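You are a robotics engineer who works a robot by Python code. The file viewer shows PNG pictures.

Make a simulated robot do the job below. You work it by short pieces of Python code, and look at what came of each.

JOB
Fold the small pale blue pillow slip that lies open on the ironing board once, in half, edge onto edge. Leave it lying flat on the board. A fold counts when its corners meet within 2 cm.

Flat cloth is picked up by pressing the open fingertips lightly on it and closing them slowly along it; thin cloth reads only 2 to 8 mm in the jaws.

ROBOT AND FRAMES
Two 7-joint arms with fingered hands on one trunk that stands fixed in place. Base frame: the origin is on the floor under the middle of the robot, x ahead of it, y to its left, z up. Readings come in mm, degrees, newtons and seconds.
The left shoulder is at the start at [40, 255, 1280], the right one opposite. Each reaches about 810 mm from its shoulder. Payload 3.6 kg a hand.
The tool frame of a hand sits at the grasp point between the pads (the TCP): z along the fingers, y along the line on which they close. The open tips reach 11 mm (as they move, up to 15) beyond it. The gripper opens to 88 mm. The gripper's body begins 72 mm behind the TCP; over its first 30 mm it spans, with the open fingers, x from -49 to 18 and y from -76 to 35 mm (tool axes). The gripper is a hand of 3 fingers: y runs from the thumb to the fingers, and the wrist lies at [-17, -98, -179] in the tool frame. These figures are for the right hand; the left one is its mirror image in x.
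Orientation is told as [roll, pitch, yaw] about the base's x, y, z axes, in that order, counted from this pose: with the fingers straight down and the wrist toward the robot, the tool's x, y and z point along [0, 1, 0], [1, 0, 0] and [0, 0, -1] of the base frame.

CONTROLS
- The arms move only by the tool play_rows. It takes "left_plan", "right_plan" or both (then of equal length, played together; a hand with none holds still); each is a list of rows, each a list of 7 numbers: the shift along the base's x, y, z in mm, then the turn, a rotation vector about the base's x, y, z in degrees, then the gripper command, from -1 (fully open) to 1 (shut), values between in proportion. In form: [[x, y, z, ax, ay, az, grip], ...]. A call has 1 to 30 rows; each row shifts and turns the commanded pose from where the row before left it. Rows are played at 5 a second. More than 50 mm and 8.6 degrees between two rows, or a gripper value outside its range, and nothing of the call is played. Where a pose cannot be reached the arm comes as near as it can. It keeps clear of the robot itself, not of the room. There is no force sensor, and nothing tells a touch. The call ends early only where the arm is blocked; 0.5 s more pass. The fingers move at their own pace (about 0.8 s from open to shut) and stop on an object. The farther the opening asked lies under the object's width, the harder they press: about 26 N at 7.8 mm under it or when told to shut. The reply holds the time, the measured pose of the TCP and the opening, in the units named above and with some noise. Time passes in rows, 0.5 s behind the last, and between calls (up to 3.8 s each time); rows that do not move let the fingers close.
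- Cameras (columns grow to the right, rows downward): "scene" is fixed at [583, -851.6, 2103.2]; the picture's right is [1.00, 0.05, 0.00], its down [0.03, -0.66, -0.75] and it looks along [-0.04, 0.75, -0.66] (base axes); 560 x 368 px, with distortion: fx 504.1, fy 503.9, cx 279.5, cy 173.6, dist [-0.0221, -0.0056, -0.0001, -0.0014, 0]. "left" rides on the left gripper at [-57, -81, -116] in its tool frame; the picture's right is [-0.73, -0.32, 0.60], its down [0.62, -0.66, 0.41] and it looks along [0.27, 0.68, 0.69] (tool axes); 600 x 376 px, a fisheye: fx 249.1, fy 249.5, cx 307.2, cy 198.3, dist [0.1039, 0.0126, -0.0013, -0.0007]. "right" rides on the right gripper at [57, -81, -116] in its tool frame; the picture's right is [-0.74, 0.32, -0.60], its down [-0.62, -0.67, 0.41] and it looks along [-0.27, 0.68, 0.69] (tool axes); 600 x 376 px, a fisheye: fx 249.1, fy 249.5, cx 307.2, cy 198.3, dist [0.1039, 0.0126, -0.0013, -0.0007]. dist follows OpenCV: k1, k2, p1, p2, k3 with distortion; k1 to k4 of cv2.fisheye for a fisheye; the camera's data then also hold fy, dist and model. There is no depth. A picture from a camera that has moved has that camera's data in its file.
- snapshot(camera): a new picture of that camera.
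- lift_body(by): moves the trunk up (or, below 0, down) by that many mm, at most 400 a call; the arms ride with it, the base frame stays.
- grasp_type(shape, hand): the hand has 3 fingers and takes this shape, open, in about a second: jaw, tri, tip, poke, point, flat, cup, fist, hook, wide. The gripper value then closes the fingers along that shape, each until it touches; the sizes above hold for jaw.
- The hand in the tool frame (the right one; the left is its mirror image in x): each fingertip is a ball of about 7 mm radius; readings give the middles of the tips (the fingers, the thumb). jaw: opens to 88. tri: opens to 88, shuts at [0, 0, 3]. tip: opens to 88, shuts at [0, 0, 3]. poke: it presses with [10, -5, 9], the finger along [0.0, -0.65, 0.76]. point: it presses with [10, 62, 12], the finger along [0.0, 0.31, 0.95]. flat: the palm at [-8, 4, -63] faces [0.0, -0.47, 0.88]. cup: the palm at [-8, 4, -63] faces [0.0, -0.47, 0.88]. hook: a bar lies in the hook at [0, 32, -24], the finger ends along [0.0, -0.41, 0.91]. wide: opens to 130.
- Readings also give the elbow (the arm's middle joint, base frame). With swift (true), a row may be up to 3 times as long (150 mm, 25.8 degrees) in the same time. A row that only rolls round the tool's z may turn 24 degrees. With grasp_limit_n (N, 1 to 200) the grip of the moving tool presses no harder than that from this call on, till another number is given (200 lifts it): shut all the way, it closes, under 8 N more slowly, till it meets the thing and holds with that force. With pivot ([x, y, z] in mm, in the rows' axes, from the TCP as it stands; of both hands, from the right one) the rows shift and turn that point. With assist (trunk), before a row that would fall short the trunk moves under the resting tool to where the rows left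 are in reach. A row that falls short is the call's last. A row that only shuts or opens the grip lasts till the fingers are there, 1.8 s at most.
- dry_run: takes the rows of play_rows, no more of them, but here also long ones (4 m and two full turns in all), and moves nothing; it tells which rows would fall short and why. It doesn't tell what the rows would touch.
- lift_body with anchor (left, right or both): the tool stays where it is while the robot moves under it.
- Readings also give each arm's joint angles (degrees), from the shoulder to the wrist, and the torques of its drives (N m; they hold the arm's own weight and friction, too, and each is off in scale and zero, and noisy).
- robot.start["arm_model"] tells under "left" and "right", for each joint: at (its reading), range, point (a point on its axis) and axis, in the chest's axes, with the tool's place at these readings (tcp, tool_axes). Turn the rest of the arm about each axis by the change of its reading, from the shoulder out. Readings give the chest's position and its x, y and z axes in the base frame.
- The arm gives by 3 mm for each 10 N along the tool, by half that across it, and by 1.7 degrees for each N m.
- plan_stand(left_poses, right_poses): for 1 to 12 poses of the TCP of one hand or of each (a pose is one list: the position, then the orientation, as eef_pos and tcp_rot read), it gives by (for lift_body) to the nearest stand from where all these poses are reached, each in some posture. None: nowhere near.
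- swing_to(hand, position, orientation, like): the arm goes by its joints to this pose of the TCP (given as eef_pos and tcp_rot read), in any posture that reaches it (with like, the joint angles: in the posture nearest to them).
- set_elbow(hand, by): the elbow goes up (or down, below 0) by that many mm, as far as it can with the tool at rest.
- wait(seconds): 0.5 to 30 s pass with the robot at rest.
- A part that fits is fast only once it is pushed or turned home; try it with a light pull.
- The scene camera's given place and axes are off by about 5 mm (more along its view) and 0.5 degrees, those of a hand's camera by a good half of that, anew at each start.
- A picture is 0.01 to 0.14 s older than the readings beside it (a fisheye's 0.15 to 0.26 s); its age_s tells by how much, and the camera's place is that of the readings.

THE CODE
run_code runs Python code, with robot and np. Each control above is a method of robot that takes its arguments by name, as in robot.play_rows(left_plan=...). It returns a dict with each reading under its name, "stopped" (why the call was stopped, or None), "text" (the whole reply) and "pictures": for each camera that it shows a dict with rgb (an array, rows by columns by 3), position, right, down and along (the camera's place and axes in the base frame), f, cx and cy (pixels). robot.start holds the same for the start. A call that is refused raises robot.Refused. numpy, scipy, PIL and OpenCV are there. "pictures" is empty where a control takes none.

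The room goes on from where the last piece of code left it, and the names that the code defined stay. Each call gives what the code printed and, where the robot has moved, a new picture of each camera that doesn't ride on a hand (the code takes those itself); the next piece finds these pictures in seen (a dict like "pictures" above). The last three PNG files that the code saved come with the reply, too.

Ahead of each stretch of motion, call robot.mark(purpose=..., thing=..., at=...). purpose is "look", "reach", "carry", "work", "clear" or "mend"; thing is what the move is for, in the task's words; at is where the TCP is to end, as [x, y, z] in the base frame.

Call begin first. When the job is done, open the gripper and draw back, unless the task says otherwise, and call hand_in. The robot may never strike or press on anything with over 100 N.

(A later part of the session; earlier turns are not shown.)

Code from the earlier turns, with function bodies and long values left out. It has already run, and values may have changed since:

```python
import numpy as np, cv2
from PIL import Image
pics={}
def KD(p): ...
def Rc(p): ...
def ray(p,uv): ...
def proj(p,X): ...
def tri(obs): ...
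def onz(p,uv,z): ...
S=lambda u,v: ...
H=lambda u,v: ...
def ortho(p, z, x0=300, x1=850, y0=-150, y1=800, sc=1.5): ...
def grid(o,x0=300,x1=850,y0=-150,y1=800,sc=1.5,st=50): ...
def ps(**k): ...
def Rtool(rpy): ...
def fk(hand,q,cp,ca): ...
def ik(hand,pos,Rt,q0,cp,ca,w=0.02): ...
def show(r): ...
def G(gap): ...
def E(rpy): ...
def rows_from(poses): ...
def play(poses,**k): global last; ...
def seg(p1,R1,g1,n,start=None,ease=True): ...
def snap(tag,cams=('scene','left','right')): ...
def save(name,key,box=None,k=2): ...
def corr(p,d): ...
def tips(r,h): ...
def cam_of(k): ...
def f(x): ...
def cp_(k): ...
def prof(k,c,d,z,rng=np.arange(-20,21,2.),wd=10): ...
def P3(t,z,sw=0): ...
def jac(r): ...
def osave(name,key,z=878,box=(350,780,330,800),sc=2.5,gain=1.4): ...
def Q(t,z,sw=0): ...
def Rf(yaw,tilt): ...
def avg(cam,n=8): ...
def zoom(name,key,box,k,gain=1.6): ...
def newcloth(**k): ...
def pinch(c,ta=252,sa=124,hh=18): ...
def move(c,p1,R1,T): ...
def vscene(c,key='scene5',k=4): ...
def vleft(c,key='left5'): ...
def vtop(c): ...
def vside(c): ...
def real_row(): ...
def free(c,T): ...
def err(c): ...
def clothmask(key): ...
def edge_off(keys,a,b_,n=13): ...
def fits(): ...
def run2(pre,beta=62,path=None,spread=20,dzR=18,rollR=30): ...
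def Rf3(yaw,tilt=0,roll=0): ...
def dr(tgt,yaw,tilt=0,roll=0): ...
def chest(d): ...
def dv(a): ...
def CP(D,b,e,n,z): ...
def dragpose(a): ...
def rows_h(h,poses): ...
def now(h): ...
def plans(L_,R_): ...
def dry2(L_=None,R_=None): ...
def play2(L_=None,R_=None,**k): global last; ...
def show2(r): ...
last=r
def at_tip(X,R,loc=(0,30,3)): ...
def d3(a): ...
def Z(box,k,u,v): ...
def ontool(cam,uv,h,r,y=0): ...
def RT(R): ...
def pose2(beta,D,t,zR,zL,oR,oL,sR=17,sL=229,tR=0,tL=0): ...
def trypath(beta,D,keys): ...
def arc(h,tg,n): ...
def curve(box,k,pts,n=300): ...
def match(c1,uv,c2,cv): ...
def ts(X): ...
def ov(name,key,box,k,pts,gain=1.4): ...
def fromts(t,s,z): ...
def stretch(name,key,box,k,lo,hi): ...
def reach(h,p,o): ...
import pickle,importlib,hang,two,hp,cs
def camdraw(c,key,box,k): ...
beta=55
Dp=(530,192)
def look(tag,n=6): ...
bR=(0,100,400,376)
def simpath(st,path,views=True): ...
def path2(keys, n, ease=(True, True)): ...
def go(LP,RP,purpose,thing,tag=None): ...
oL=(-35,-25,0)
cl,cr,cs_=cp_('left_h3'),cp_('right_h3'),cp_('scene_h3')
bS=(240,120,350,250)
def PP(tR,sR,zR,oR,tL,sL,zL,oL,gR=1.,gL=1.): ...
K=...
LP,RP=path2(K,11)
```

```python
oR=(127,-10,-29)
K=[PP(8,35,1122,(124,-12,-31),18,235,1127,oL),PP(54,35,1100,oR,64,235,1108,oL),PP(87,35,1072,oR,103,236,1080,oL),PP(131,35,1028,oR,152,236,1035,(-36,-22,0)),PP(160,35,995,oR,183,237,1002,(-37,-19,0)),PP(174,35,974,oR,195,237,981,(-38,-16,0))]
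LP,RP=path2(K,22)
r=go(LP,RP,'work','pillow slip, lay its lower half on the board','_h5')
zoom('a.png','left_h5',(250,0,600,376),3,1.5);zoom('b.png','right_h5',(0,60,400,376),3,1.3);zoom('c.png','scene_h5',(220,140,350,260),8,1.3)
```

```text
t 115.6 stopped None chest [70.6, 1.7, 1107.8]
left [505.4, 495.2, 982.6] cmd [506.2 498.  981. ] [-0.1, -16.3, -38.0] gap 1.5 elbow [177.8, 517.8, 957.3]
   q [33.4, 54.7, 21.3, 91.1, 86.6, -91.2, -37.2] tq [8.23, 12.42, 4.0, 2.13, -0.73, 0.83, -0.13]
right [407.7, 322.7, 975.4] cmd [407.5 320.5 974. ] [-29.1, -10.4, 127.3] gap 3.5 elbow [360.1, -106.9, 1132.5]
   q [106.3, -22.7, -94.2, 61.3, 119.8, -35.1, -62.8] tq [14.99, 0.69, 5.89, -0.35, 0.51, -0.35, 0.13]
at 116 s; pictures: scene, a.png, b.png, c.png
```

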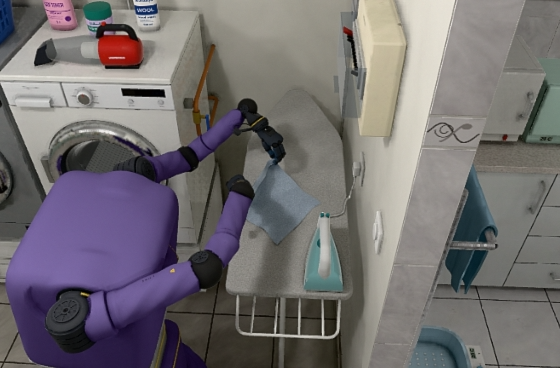

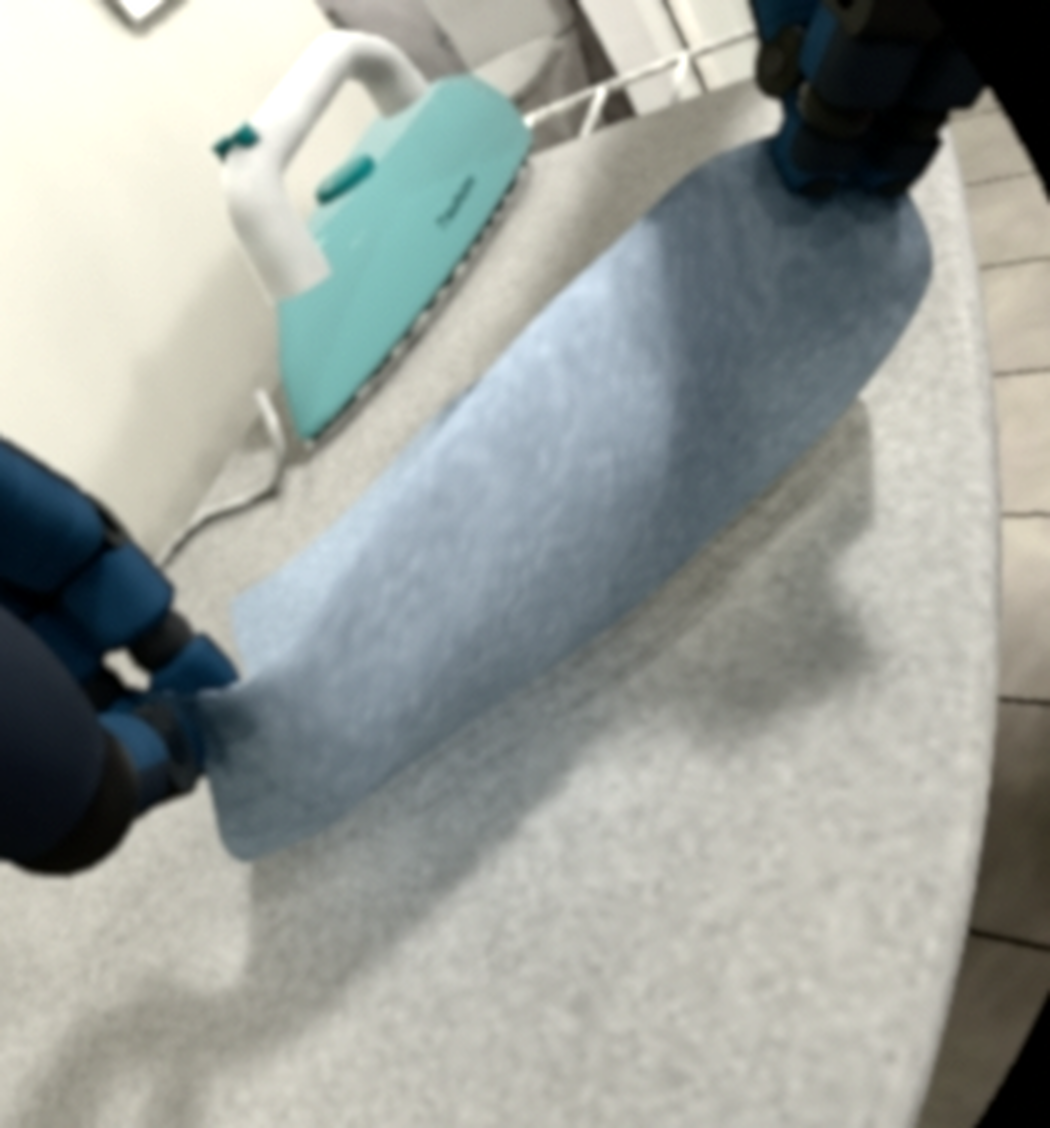

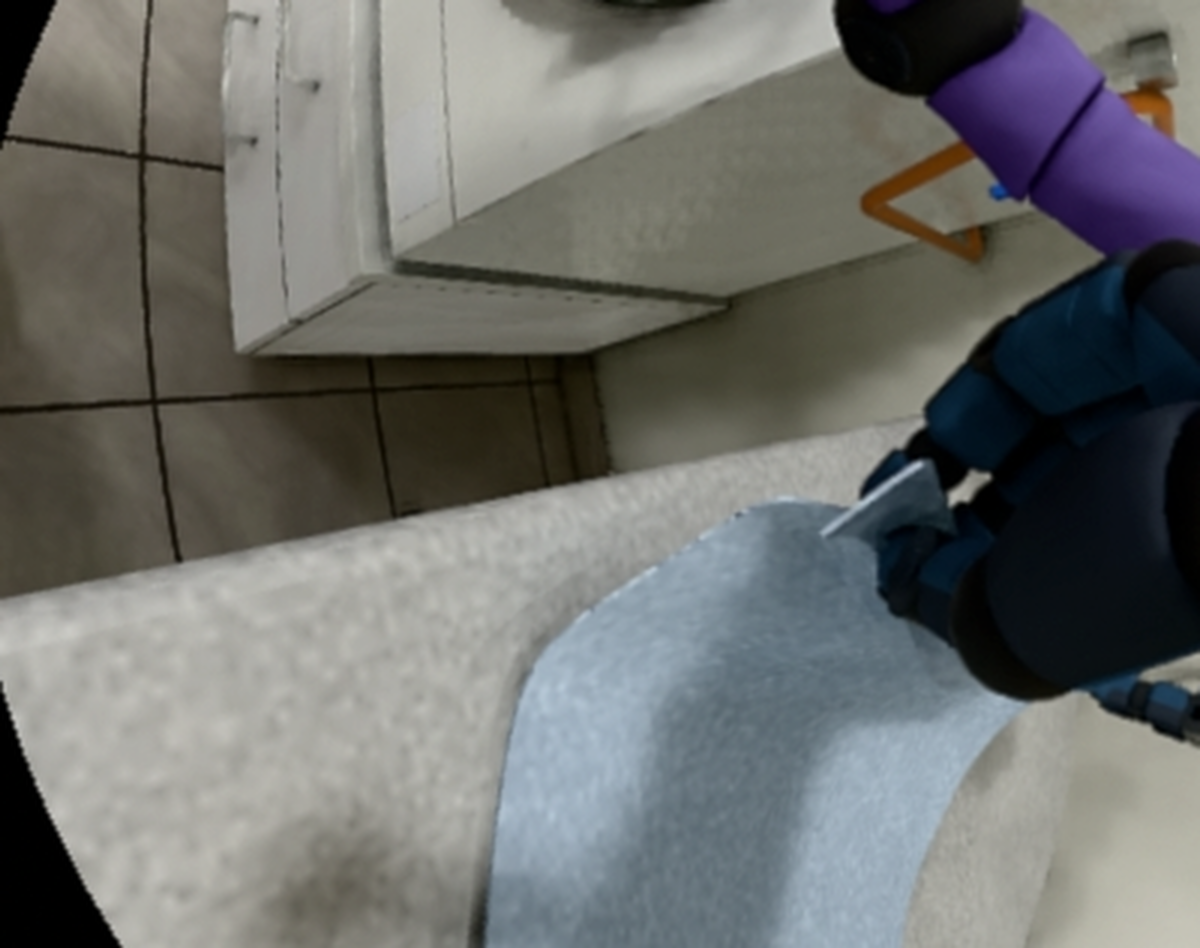

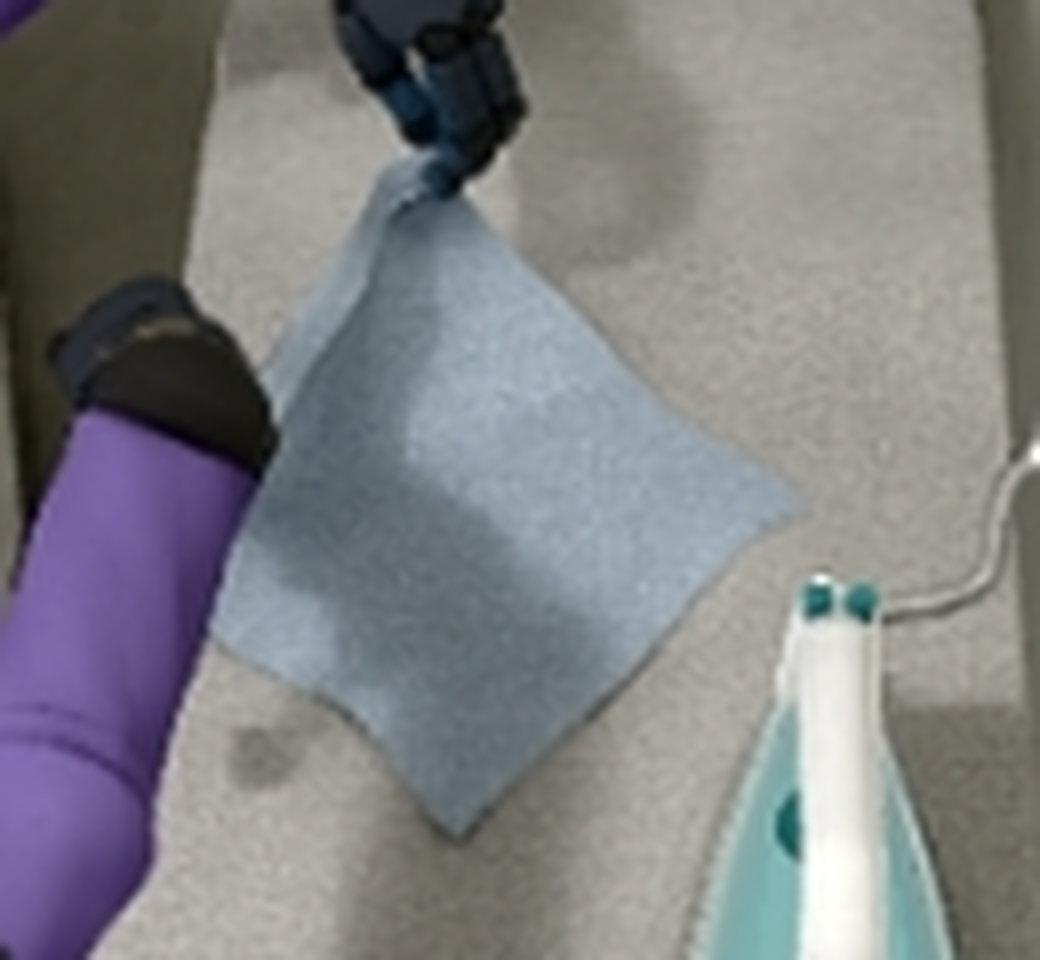

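```python
pics['scene_h5']=avg('scene',30);pics['left_h5']=avg('left',12);pics['right_h5']=avg('right',12)
cl,cr,cs_=cp_('left_h5'),cp_('right_h5'),cp_('scene_h5')
bS=(220,140,350,260);bL=(250,0,600,376)
A5=onz(cs_,Z(bS,8,455,840),879);B5=onz(cs_,Z(bS,8,806,503),879);print(A5,B5,ts(A5),ts(B5),np.linalg.norm(B5-A5),np.degrees(np.arctan2(*(B5-A5)[1::-1])))
print('B left',onz(cl,Z(bL,3,230,603),879),tri([(cl,Z(bL,3,230,603)),(cs_,Z(bS,8,806,503))]))
osave('a.png','scene_h5',z=879,box=(360,730,150,560),sc=2.3,gain=1.3)
ims=[]
for k in ['Lc','left_H','left_h3','left_h5']:
    ims.append(cv2.resize(np.clip(pics[k]['rgb'][200:270,275:345]*2.6,0,255).astype(np.uint8),None,fx=7,fy=7,interpolation=cv2.INTER_CUBIC))
Image.fromarray(np.vstack([np.hstack(ims[:2]),np.hstack(ims[2:])])).save('b.png')
osave('c.png','right_h5',z=879,box=(360,730,150,560),sc=2.3,gain=1.3)
print(last['left_fingertips'],last['right_fingertips'])
```

```text
[524.88126914 195.0686703  879.        ] [666.50196632 392.1665016  879.        ] (6, 0, 879) (3, 242, 879) 242.70141526186674 54.30162230587672
B left [664.62669013 395.37722682 879.        ] (array([666.8, 394.2, 877.3]), array([0.3, 0.3]))
[[-10.5, 6.9, 2.7], [10.0, 6.7, 3.1], [1.7, -0.6, -0.9]] [[10.3, 10.9, 4.7], [-10.3, 10.4, 3.9], [0.6, -1.6, -0.1]]
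at 116 s; pictures: a.png, b.png, c.png
```

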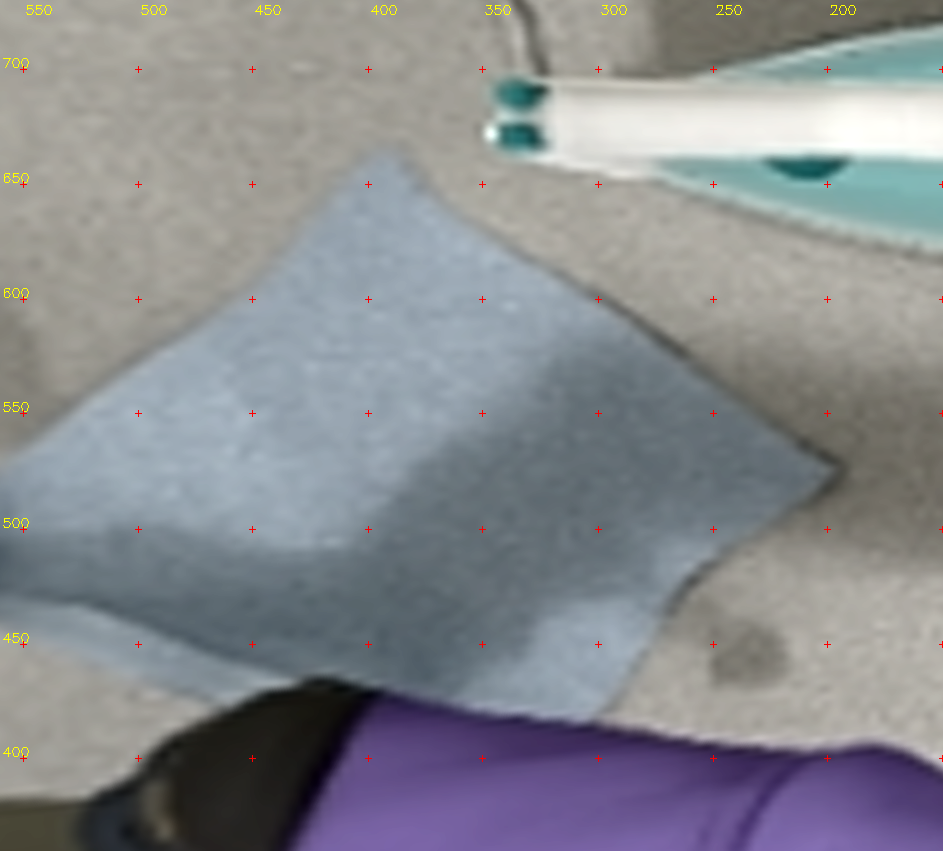

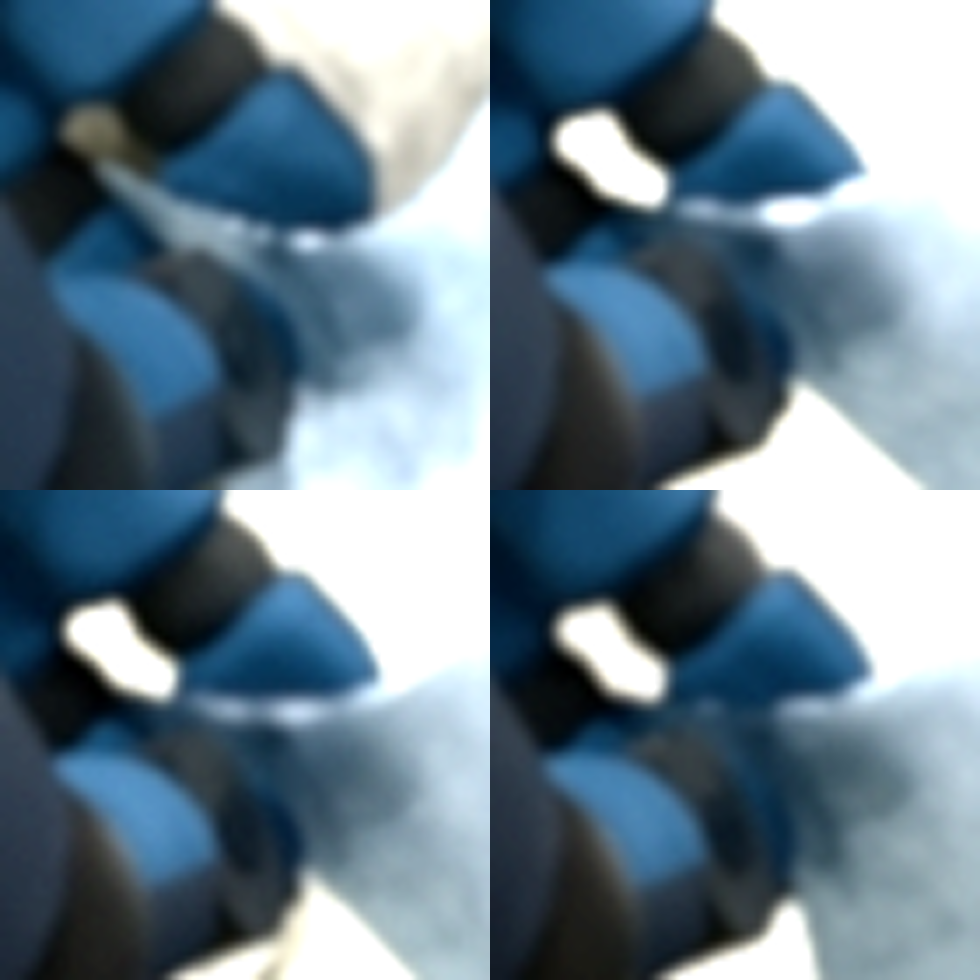

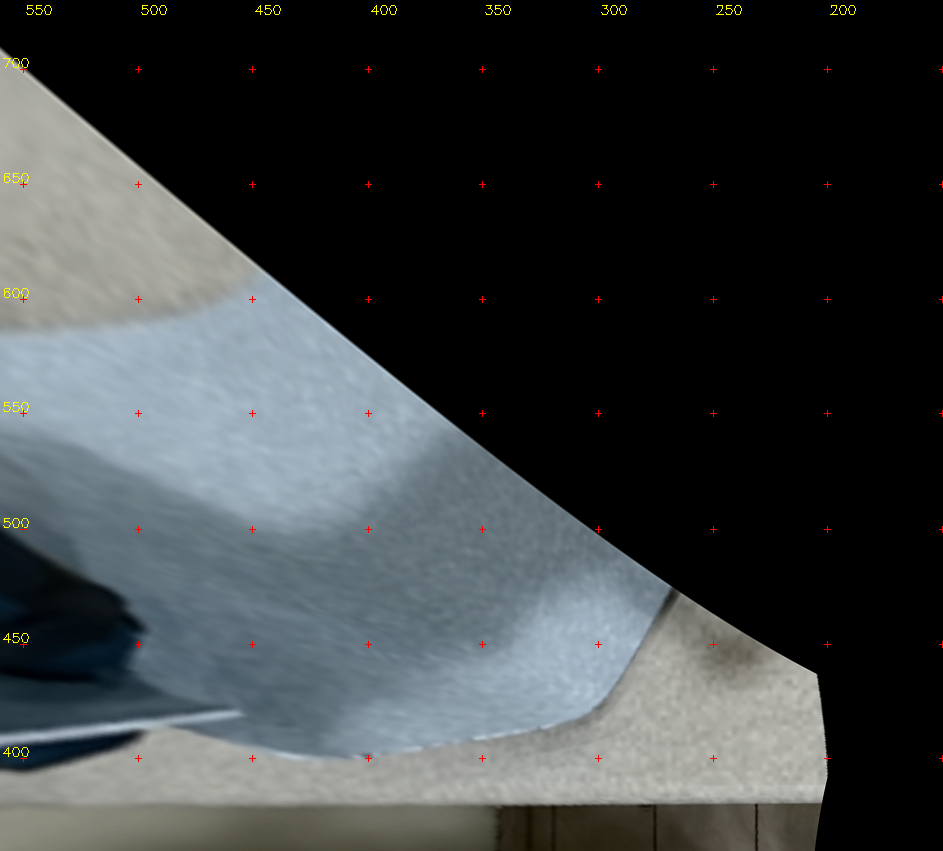

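```python
print(fromts(63,21,895),fromts(24,228,893))
for p in [fromts(63,21,895),fromts(58,21,925),fromts(105,24,962),fromts(75,21,895),fromts(45,21,895)]:
    print(p.round(),[(o,reach('right',p,o)) for o in [(132,0,-22),(132,0,-28),(127,5,-25),(127,12,-28),(120,10,-22),(125,0,-18)]])
for p in [fromts(24,228,893),fromts(22,228,925),fromts(5,228,893)]:
    print(p.round(),[(o,reach('left',p,o)) for o in [(-35,10,0),(-35,20,0),(-35,30,0)]])
```

```text
[490.43852637 245.33750842 895.        ] [641.11577843 392.53250057 893.        ]
[490. 245. 895.] [((132, 0, -22), 0), ((132, 0, -28), 0), ((127, 5, -25), 0), ((127, 12, -28), 0), ((120, 10, -22), 0), ((125, 0, -18), 0)]
[495. 242. 925.] [((132, 0, -22), 0), ((132, 0, -28), 0), ((127, 5, -25), 0), ((127, 12, -28), 0), ((120, 10, -22), 0), ((125, 0, -18), 0)]
[458. 272. 962.] [((132, 0, -22), ('16.0', '4.0', '2')), ((132, 0, -28), 0), ((127, 5, -25), 0), ((127, 12, -28), ('23.0', '7.0', '2')), ((120, 10, -22), ('43.0', '13.0', '2')), ((125, 0, -18), ('27.0', '6.0', '2'))]
[481. 252. 895.] [((132, 0, -22), 0), ((132, 0, -28), 0), ((127, 5, -25), 0), ((127, 12, -28), 0), ((120, 10, -22), 0), ((125, 0, -18), 0)]
[505. 235. 895.] [((132, 0, -22), 0), ((132, 0, -28), 0), ((127, 5, -25), 0), ((127, 12, -28), 0), ((120, 10, -22), 0), ((125, 0, -18), 0)]
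[641. 393. 893.] [((-35, 10, 0), 0), ((-35, 20, 0), 0), ((-35, 30, 0), 0)]
[643. 391. 925.] [((-35, 10, 0), 0), ((-35, 20, 0), 0), ((-35, 30, 0), 0)]
[657. 382. 893.] [((-35, 10, 0), 0), ((-35, 20, 0), 0), ((-35, 30, 0), ('18.0', '4.0', ''))]
at 116 s; pictures: scene
```

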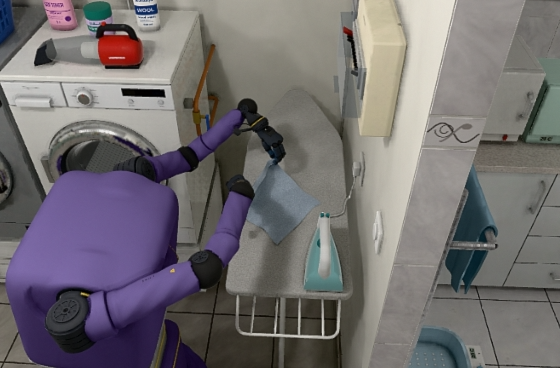

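```python
print({k:np.round(v) for k,v in hp.OFF.items()})
print(list(pics.keys()))
def tsave(name,key,z=879,tr=(-40,220),sr=(-40,300),sc=3,gain=1.4,pts=()):
    c=cp_(key)
    S,T=np.meshgrid(np.arange(sr[1],sr[0],-1/sc),np.arange(tr[0],tr[1],1/sc))
    X=np.r_[Dp,z]+T[...,None]*d3(beta+90)+S[...,None]*d3(beta)
    uv=np.array(proj(c,X.reshape(-1,3))).reshape(*T.shape,2).astype(np.float32)
    o=cv2.remap(c['rgb'],uv[...,0],uv[...,1],cv2.INTER_CUBIC);o=np.clip(o*gain,0,255).astype(np.uint8)
    px=lambda t,s:(int((sr[1]-s)*sc),int((t-tr[0])*sc))
    for t in range(-100,400,25):
        for s in range(-100,400,25):
            cv2.drawMarker(o,px(t,s),(255,0,0),0,7 if (t%50==0 and s%50==0) else 2,1)
        if t%50==0:
            cv2.putText(o,str(t),(2,px(t,0)[1]+4),0,0.45,(255,255,0),1);cv2.putText(o,str(t),(px(0,t)[0]-10,12),0,0.45,(255,255,0),1)
    for t,s in pts: cv2.circle(o,px(t,s),4,(0,255,0),1)
    if name: Image.fromarray(o).save(name)
    return o
tsave('a.png','scene_h5');tsave('b.png','right_h5');tsave('c.png','left_h5')
```

```text
{'DA': array([  0.,  -1.,  -7., -13., -16., -15., -15., -18., -19., -18., -13.,
        -4.,   0.]), 'AB': array([  0.,  -3.,  -5.,  -5.,  -4.,  -3.,  -4.,  -6.,  -8., -10.,  -9.,
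        -5.,   0.]), 'BC': array([ 0.,  1.,  2.,  4.,  8., 13., 16., 11.,  5., -1., -2., -1.,  0.]), 'DC': array([  0.,   0.,  -1.,  -4.,  -7., -11., -14., -14., -12.,  -9.,  -5.,
        -2.,   0.])}
['scene', 'left', 'right', 'scene1', 'left1', 'right1', 'scene2', 'left2', 'right2', 'scene3', 'left3', 'right3', 'scene4', 'left4', 'right4', 'scene5', 'left5', 'right5', 'scene6', 'left6', 'right6', 'scene7', 'left7', 'right7', 'scene8', 'left8', 'right8', 'scene9', 'left9', 'right9', 'scene10', 'left10', 'right10', 'scene11', 'left11', 'right11', 'right12', 'scene13', 'left13', 'right13', 'right14', 'scene14', 'left14', 'scene15', 'left15', 'right15', 'right16', 'scene17', 'left17', 'right17', 'left18', 'scene19', 'left19', 'right19', 'scene20', 'left20', 'right20', 'left21', 'right21', 'left22', 'right22', 'scene22', 'left22b', 'scene23', 'left23', 'right23', 'left23b', 'right23b', 'scene24', 'left24', 'right24', 'left25', 'right25', 'left26', 'right26', 'left26c', 'right26c', 'scene_c0', 'left_c0', 'right_c0', 'La', 'Ra', 'Lb', 'Rb', 'Lc', 'Rc', 'scene_h1', 'left_h1', 'right_h1', 'Lh', 'Rh', 'Sh', 'left_H', 'right_H', 'scene_H', 'left_h2', 'right_h2', 'scene_h2', 'left_h3', 'right_h3', 'scene_h3', 'left_h4', 'right_h4', 'scene_h4', 'left_h5', 'right_h5', 'scene_h5']
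at 116 s; pictures: a.png, b.png, c.png
```

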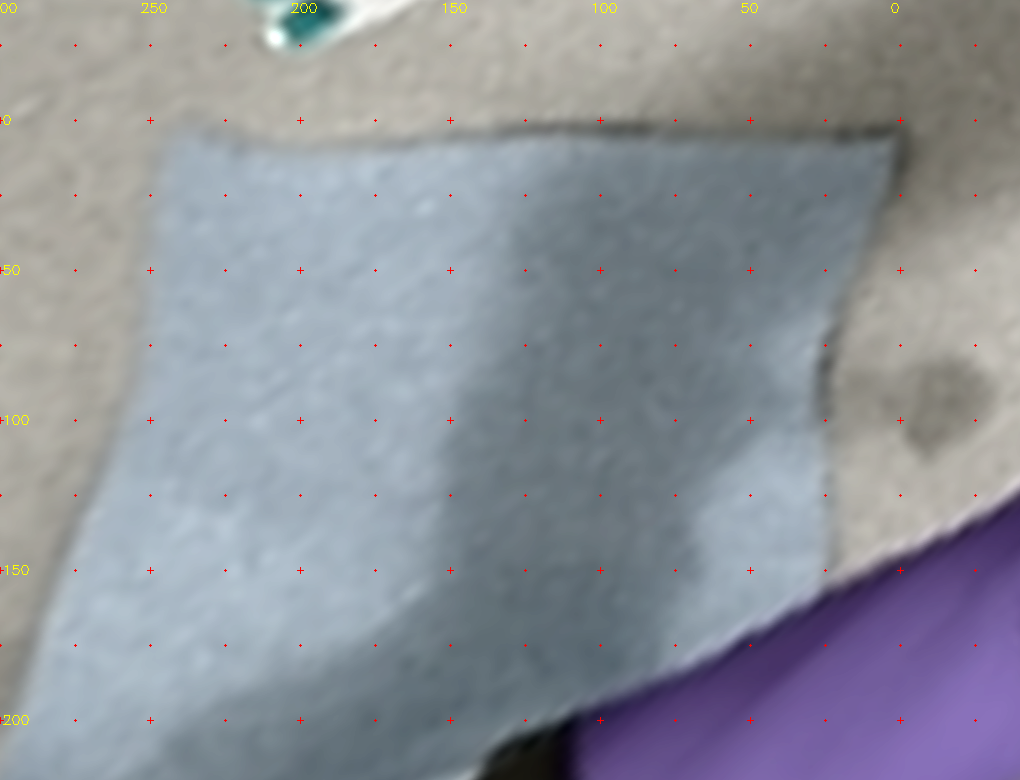

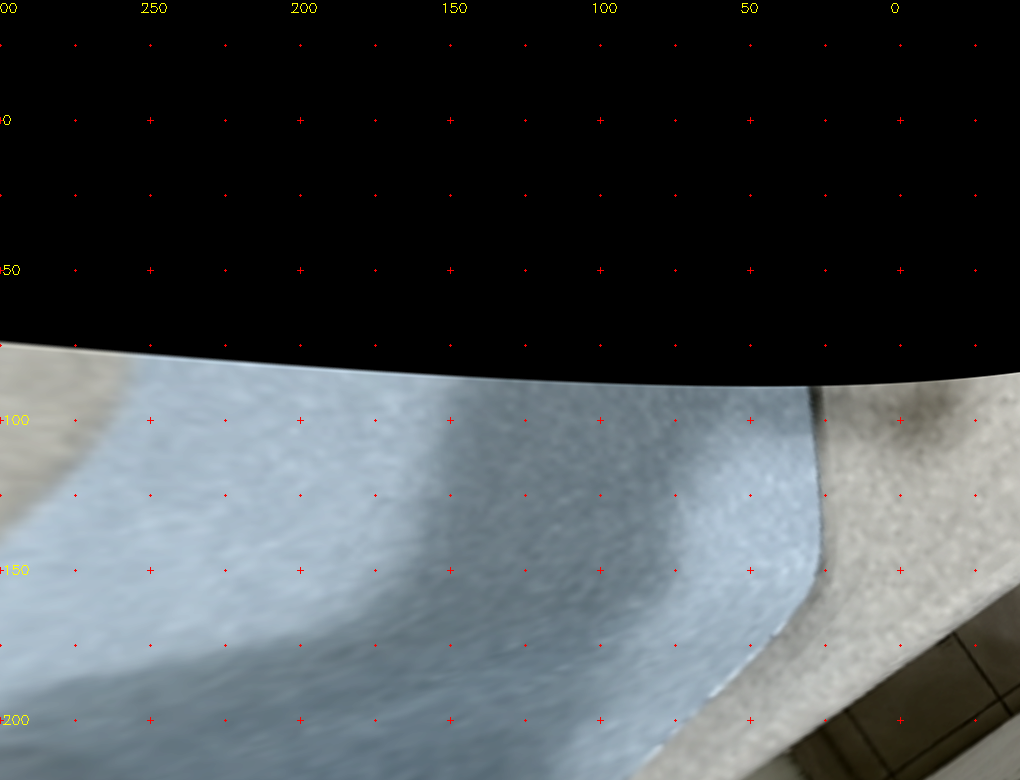

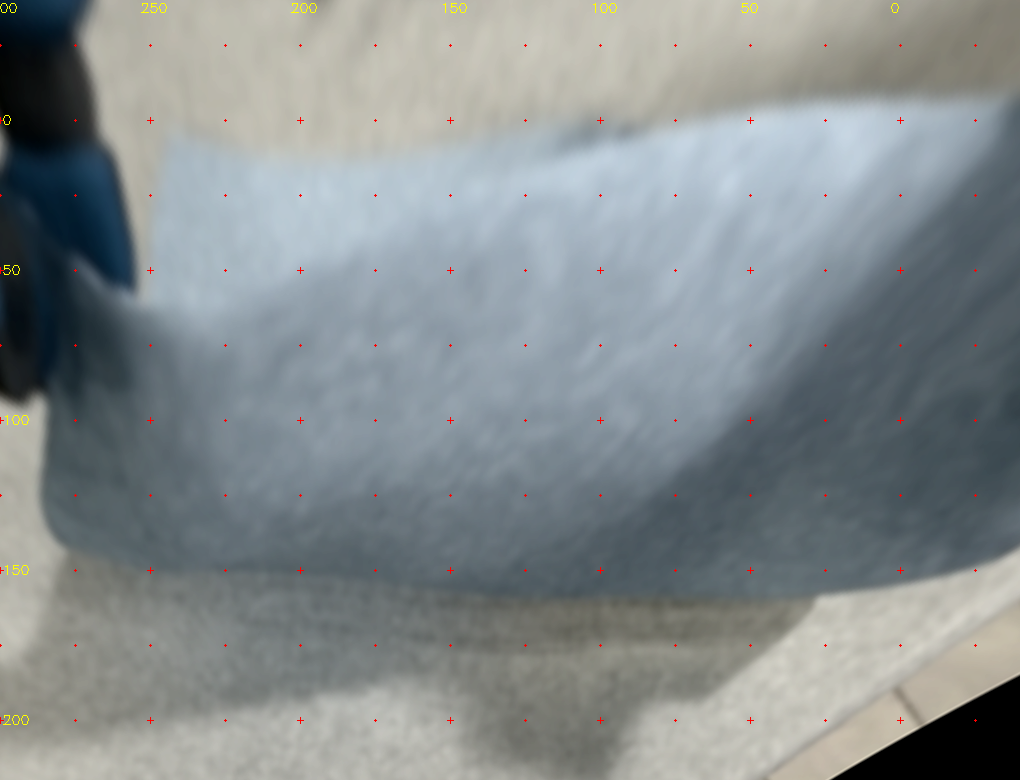

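```python
K=[PP(148,33,976,(128,-9,-29),155,235,996,(-37,-8,0)),PP(105,29,961,(129,-4,-28),92,232,986,(-36,2,0)),PP(72,26,940,(130,0,-25),46,229,952,(-35.5,10,0)),PP(58,25,922,(131,2,-23),24,228,920,(-35.5,15,0))]
LP,RP=path2(K,18)
print([round(np.linalg.norm(a[0]-b[0])) for a,b in zip(LP,RP)])
r=go(LP,RP,'work','pillow slip, fold the upper half over','_f1')
if r:
    zoom('a.png','left_f1',(230,0,600,376),3,1.5);zoom('b.png','right_f1',(60,100,460,376),3,1.3);zoom('c.png','scene_f1',(220,140,350,260),8,1.3)
```

```text
[203, 203, 203, 203, 203, 203, 204, 204, 205, 205, 205, 205, 205, 205, 205, 205, 206, 206]
t 119.6 stopped None chest [71.8, 1.0, 1106.4]
left [640.9, 391.8, 923.3] cmd [641.1 392.5 920. ] [0.0, 14.9, -35.7] gap 1.5 elbow [335.1, 423.0, 1018.3]
   q [75.6, 35.5, -28.2, 60.4, 56.9, -96.4, -29.4] tq [15.46, 3.92, 3.35, 2.73, -0.53, 0.42, -0.1]
right [499.7, 248.1, 922.6] cmd [496.8 245.7 922. ] [-23.1, 1.7, 131.1] gap 3.4 elbow [366.0, -109.1, 1101.5]
   q [100.1, -22.5, -91.6, 42.2, 119.9, -57.8, -83.3] tq [16.81, -0.73, 4.38, 0.28, 0.55, -0.29, 0.05]
at 121 s; pictures: scene, a.png, b.png, c.png
```

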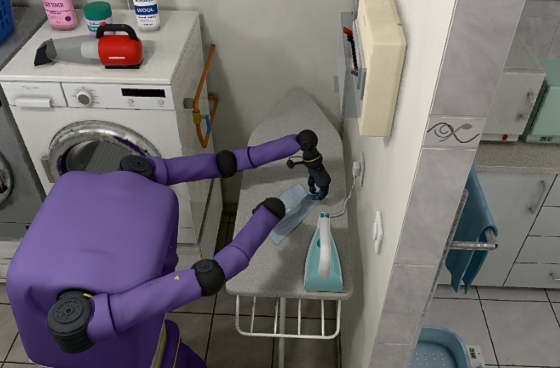

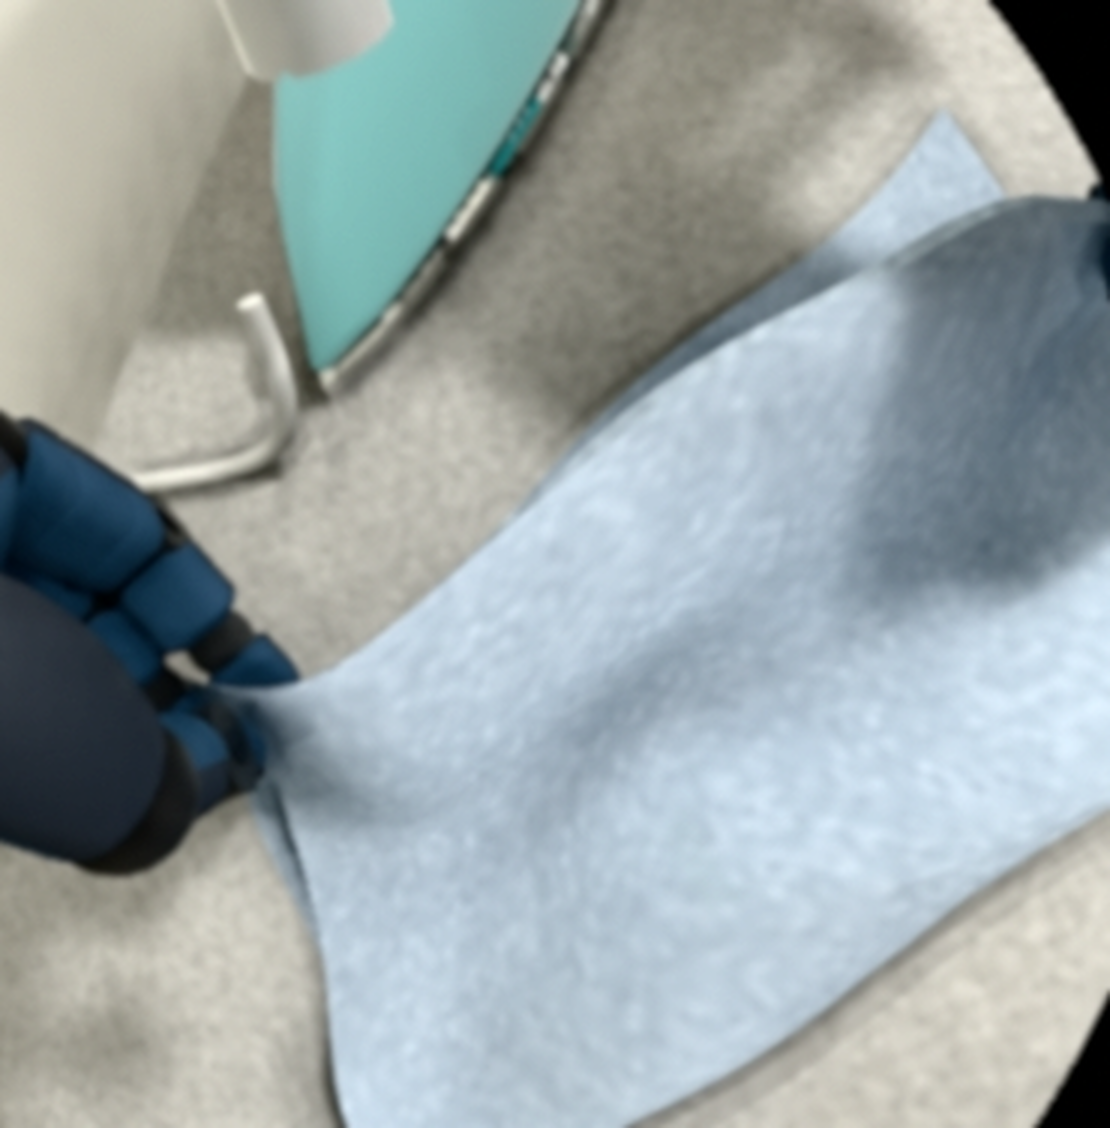

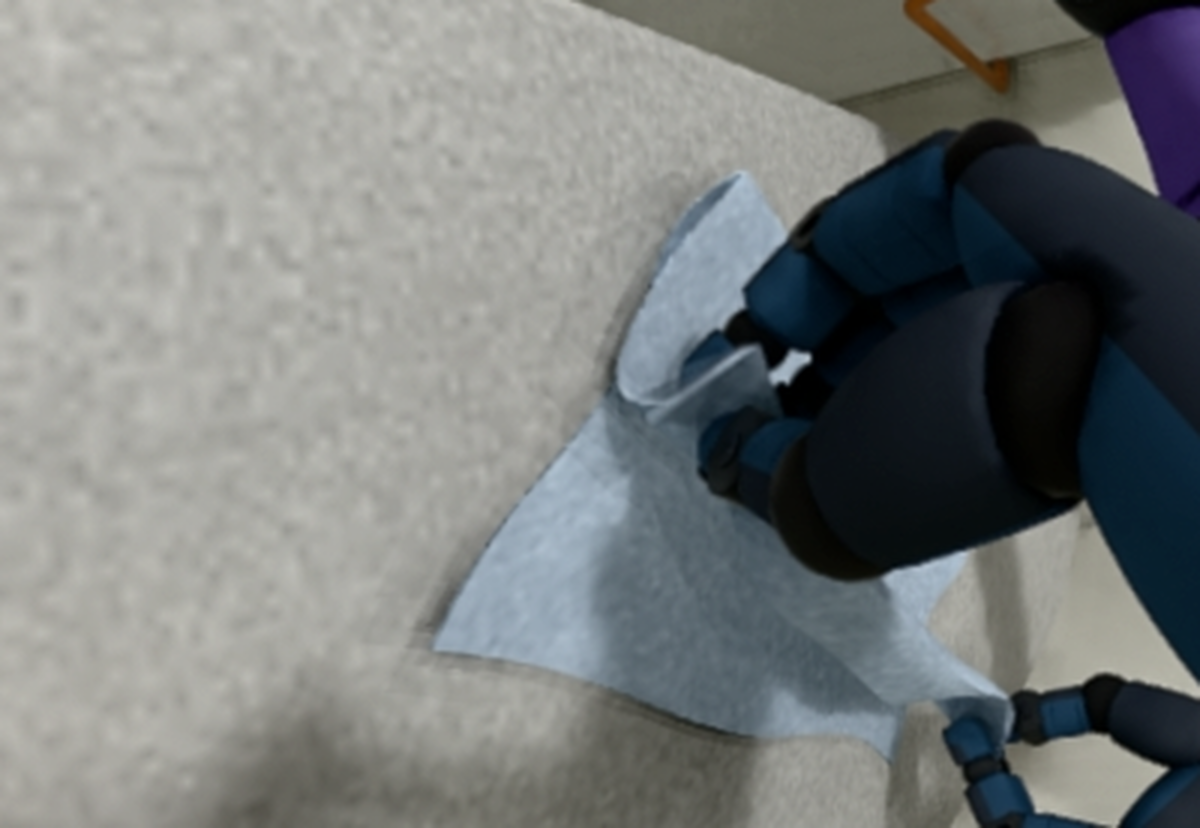

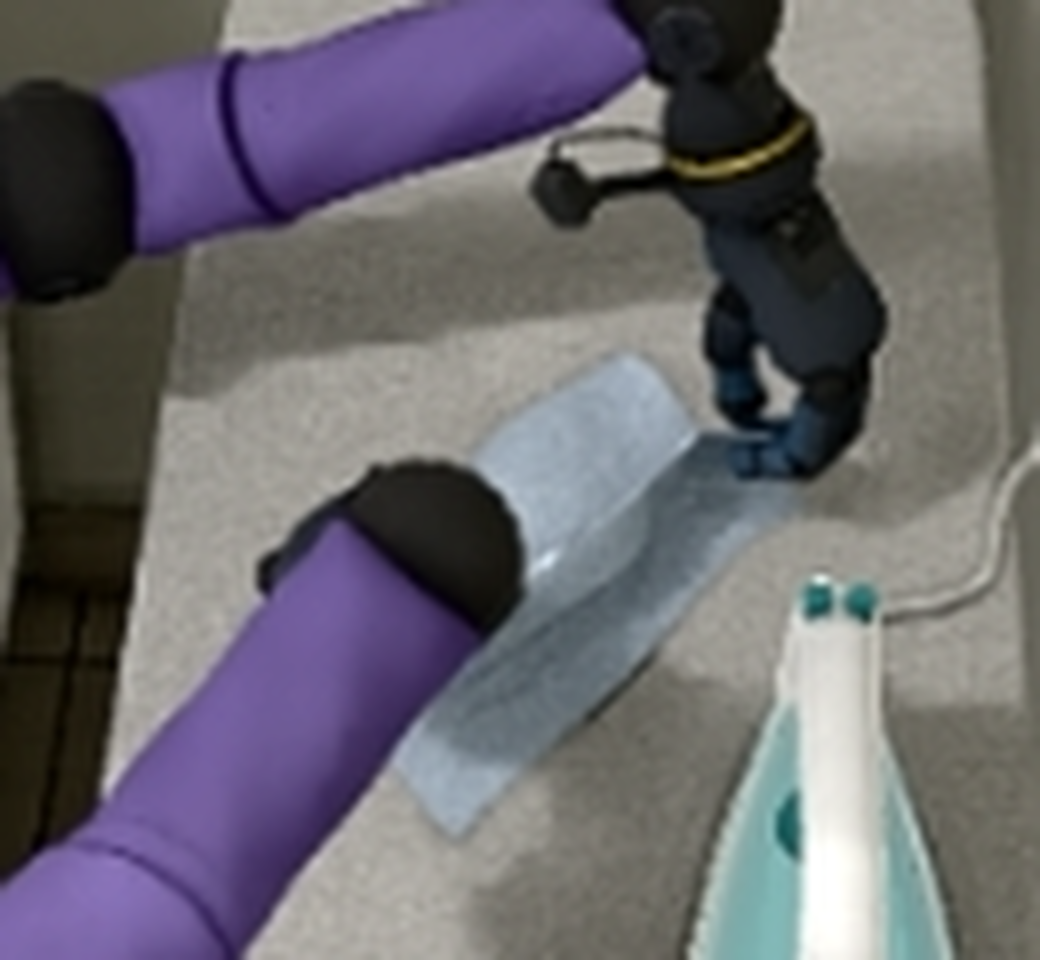

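```python
pics['scene_f1']=avg('scene',40);pics['left_f1']=avg('left',12);pics['right_f1']=avg('right',30)
stretch('a.png','right_f1',(190,190,420,370),5,50,180)
stretch('b.png','scene_f1',(262,178,330,250),13,60,190)
tsave('c.png','left_f1',z=883)
```

```text
at 126 s; pictures: a.png, b.png, c.png
```

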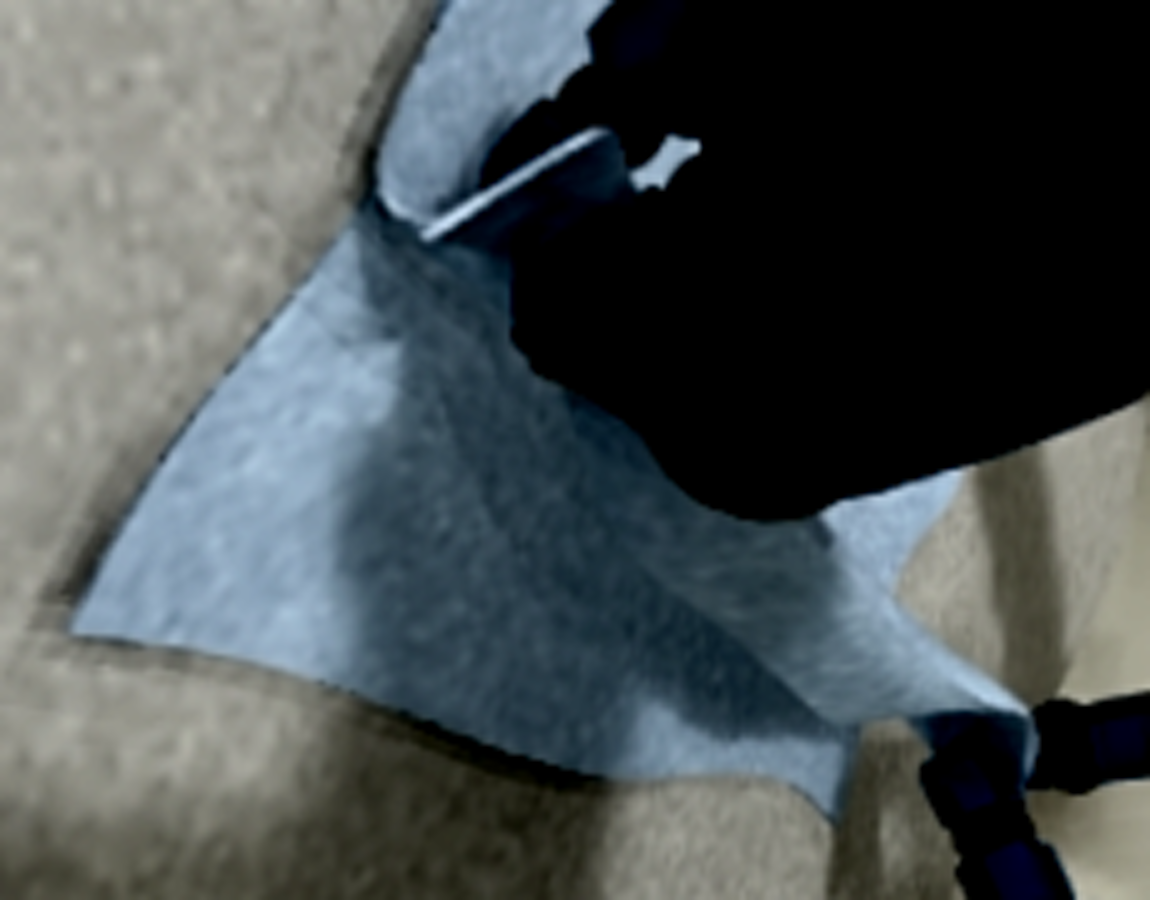

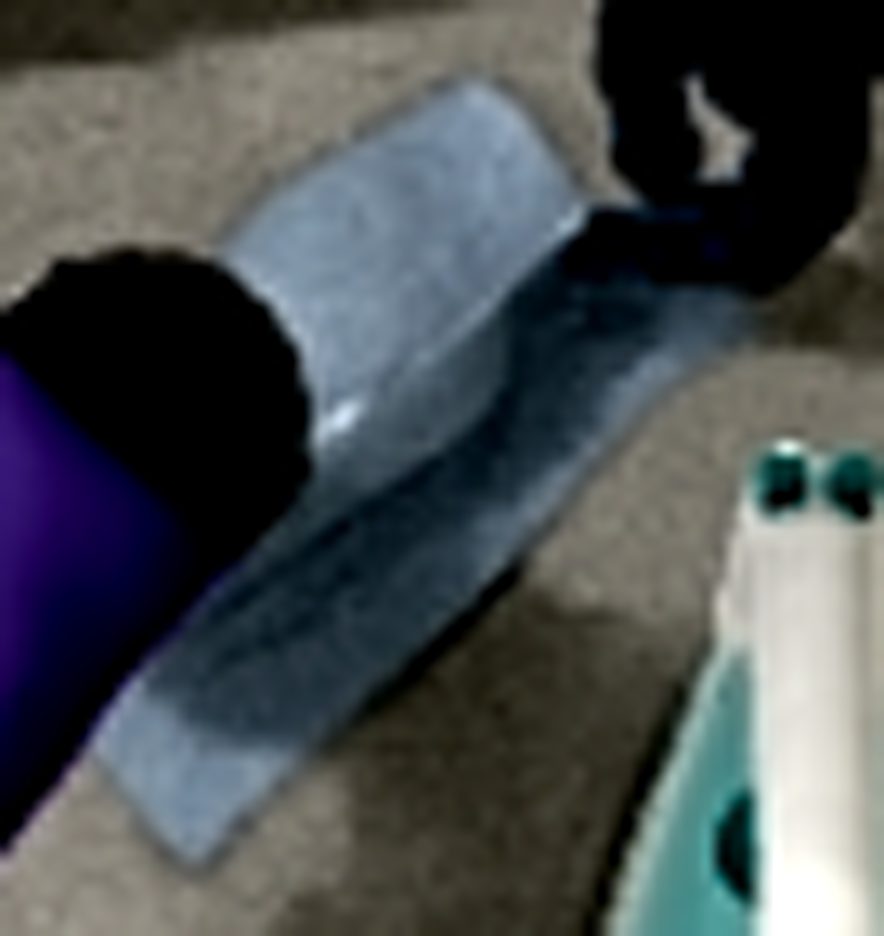

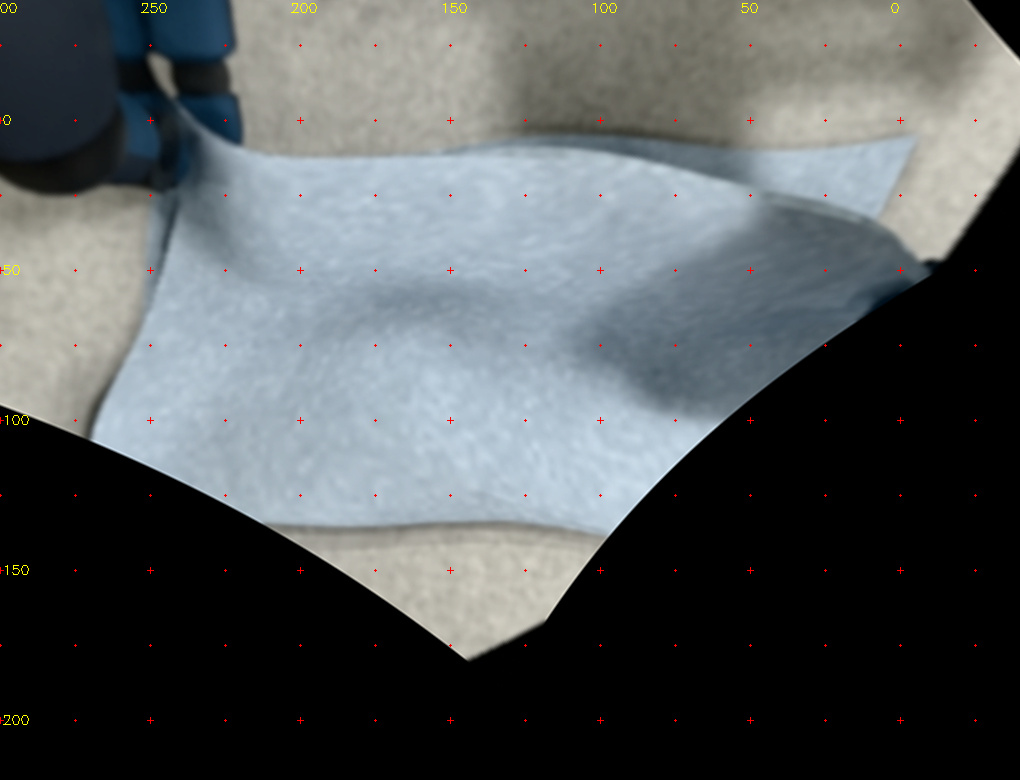

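```python
cl,cr,cs_=cp_('left_f1'),cp_('right_f1'),cp_('scene_f1')
bS=(262,178,330,250);bR=(190,190,420,370);bL=(230,0,600,376)
sE=curve(bS,13,[(200,620),(270,560),(350,505),(450,445),(500,390),(512,310),(580,215)])
sC=curve(bS,13,[(320,440),(420,360),(510,280),(585,205)])
print('hem edge')
for uv in [(580,490),(640,560),(720,630),(830,722),(900,718)]:
    X,e=match(cr,Z(bR,5,*uv),cs_,sE);print(uv,[ts(x) for x in X],round(e,1))
print('crest')
for uv in [(330,668),(420,600),(520,510),(620,410),(750,325),(880,265)]:
    X,e=match(cl,Z(bL,3,*uv),cs_,sC);print(uv,[ts(x) for x in X],round(e,1))
print('A',ts(onz(cr,Z(bR,5,72,632),880)),ts(onz(cl,Z(bL,3,945,108),880)),tri([(cr,Z(bR,5,72,632)),(cl,Z(bL,3,945,108))]))
print('B',ts(onz(cr,Z(bR,5,835,822),879)))
b2=(60,100,460,376)
print('fold near',[ts(onz(cr,Z(b2,3,742,172),z)) for z in (880,885,890,895)])
print('fold far',[ts(onz(cs_,Z(bS,13,470,78),z)) for z in (880,885,890,895)])
print('D',[ts(last['right_eef_pos']+Rtool(last['right_tcp_rot'])@ontool(cr,Z(bR,5,425,240),'right',last,y)) for y in (0,4)],[ontool(cr,Z(bR,5,425,240),'right',last,y).round() for y in (0,4)])
print('apex',[ontool(cr,Z(bR,5,603,130),'right',last,y).round() for y in (0,4)])
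print('tips R',[ts(x) for x in tips(last,'right')],'L',[ts(x) for x in tips(last,'left')])
print('C tip',[ (ontool(cl,Z(bL,3,205,686),'left',last,y).round()) for y in (0,3)])
print(tri([(cl,Z(bL,3,205,686)),(cr,Z(bR,5,1030,790))]))
zoom('a.png','right_f1',(350,300,460,376),9,2.0)
```

```text
hem edge
(580, 490) [(39, 54, 908)] 0
(640, 560) [(29, 46, 925)] 0
(720, 630) [(23, 50, 935)] 0
(830, 722) [(19, 125, 920)] 0
(900, 718) [(24, 151, 923)] 0
crest
(330, 668) [(32, 197, 940)] 0.2
(420, 600) [(32, 179, 938)] 0
(520, 510) [(32, 157, 939)] 0
(620, 410) [(31, 135, 942)] 0
(750, 325) [(33, 109, 940)] 0
(880, 265) [(38, 88, 939)] 2.7
A (2, 5, 880) (5, -9, 880) (array([525.3, 193.9, 887.4]), array([2.5, 2.5]))
B (3, 241, 879)
fold near [(159, 48, 880), (153, 43, 885), (147, 37, 890), (141, 32, 895)]
fold far [(121, 272, 880), (118, 267, 885), (115, 263, 890), (112, 258, 895)]
D [(59, 18, 902), (62, 23, 897)] [array([18.,  0., 15.]), array([16.,  4., 21.])]
apex [array([ 18.,   0., -22.]), array([ 16.,   4., -18.])]
tips R [(69, 24, 914), (64, 42, 923), (56, 28, 923)] L [(18, 217, 919), (18, 237, 919), (24, 229, 924)]
C tip [array([ -8.,   0., -17.]), array([ -6.,   3., -13.])]
(array([643.6, 383.5, 932.2]), array([0.6, 0.6]))
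at 126 s; pictures: a.png
```

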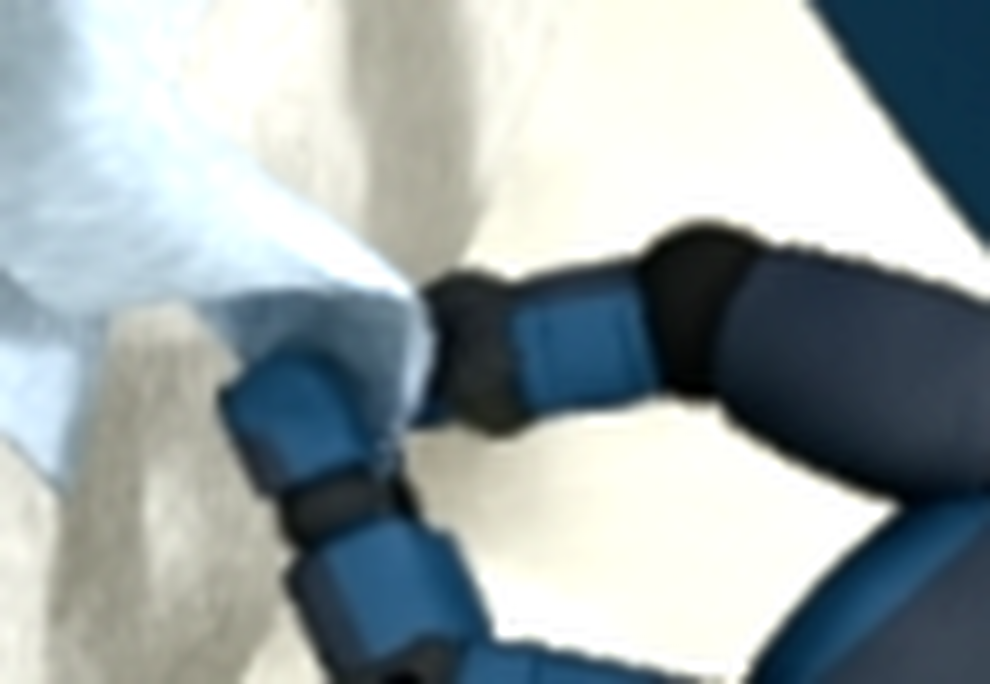

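```python
for k in ['A1','B1','C1','D1','A0','B0','C0','D0']:
    if k in globals(): print(k,np.round(globals()[k],1))
osave('a.png','scene',z=879,box=(360,760,330,800),sc=2.2,gain=1.3)
tsave('b.png','scene_f1',z=885)
tsave('c.png','right_f1',z=885)
```

```text
C1 [706. 466.]
D1 [463. 435.]
at 126 s; pictures: a.png, b.png, c.png
```

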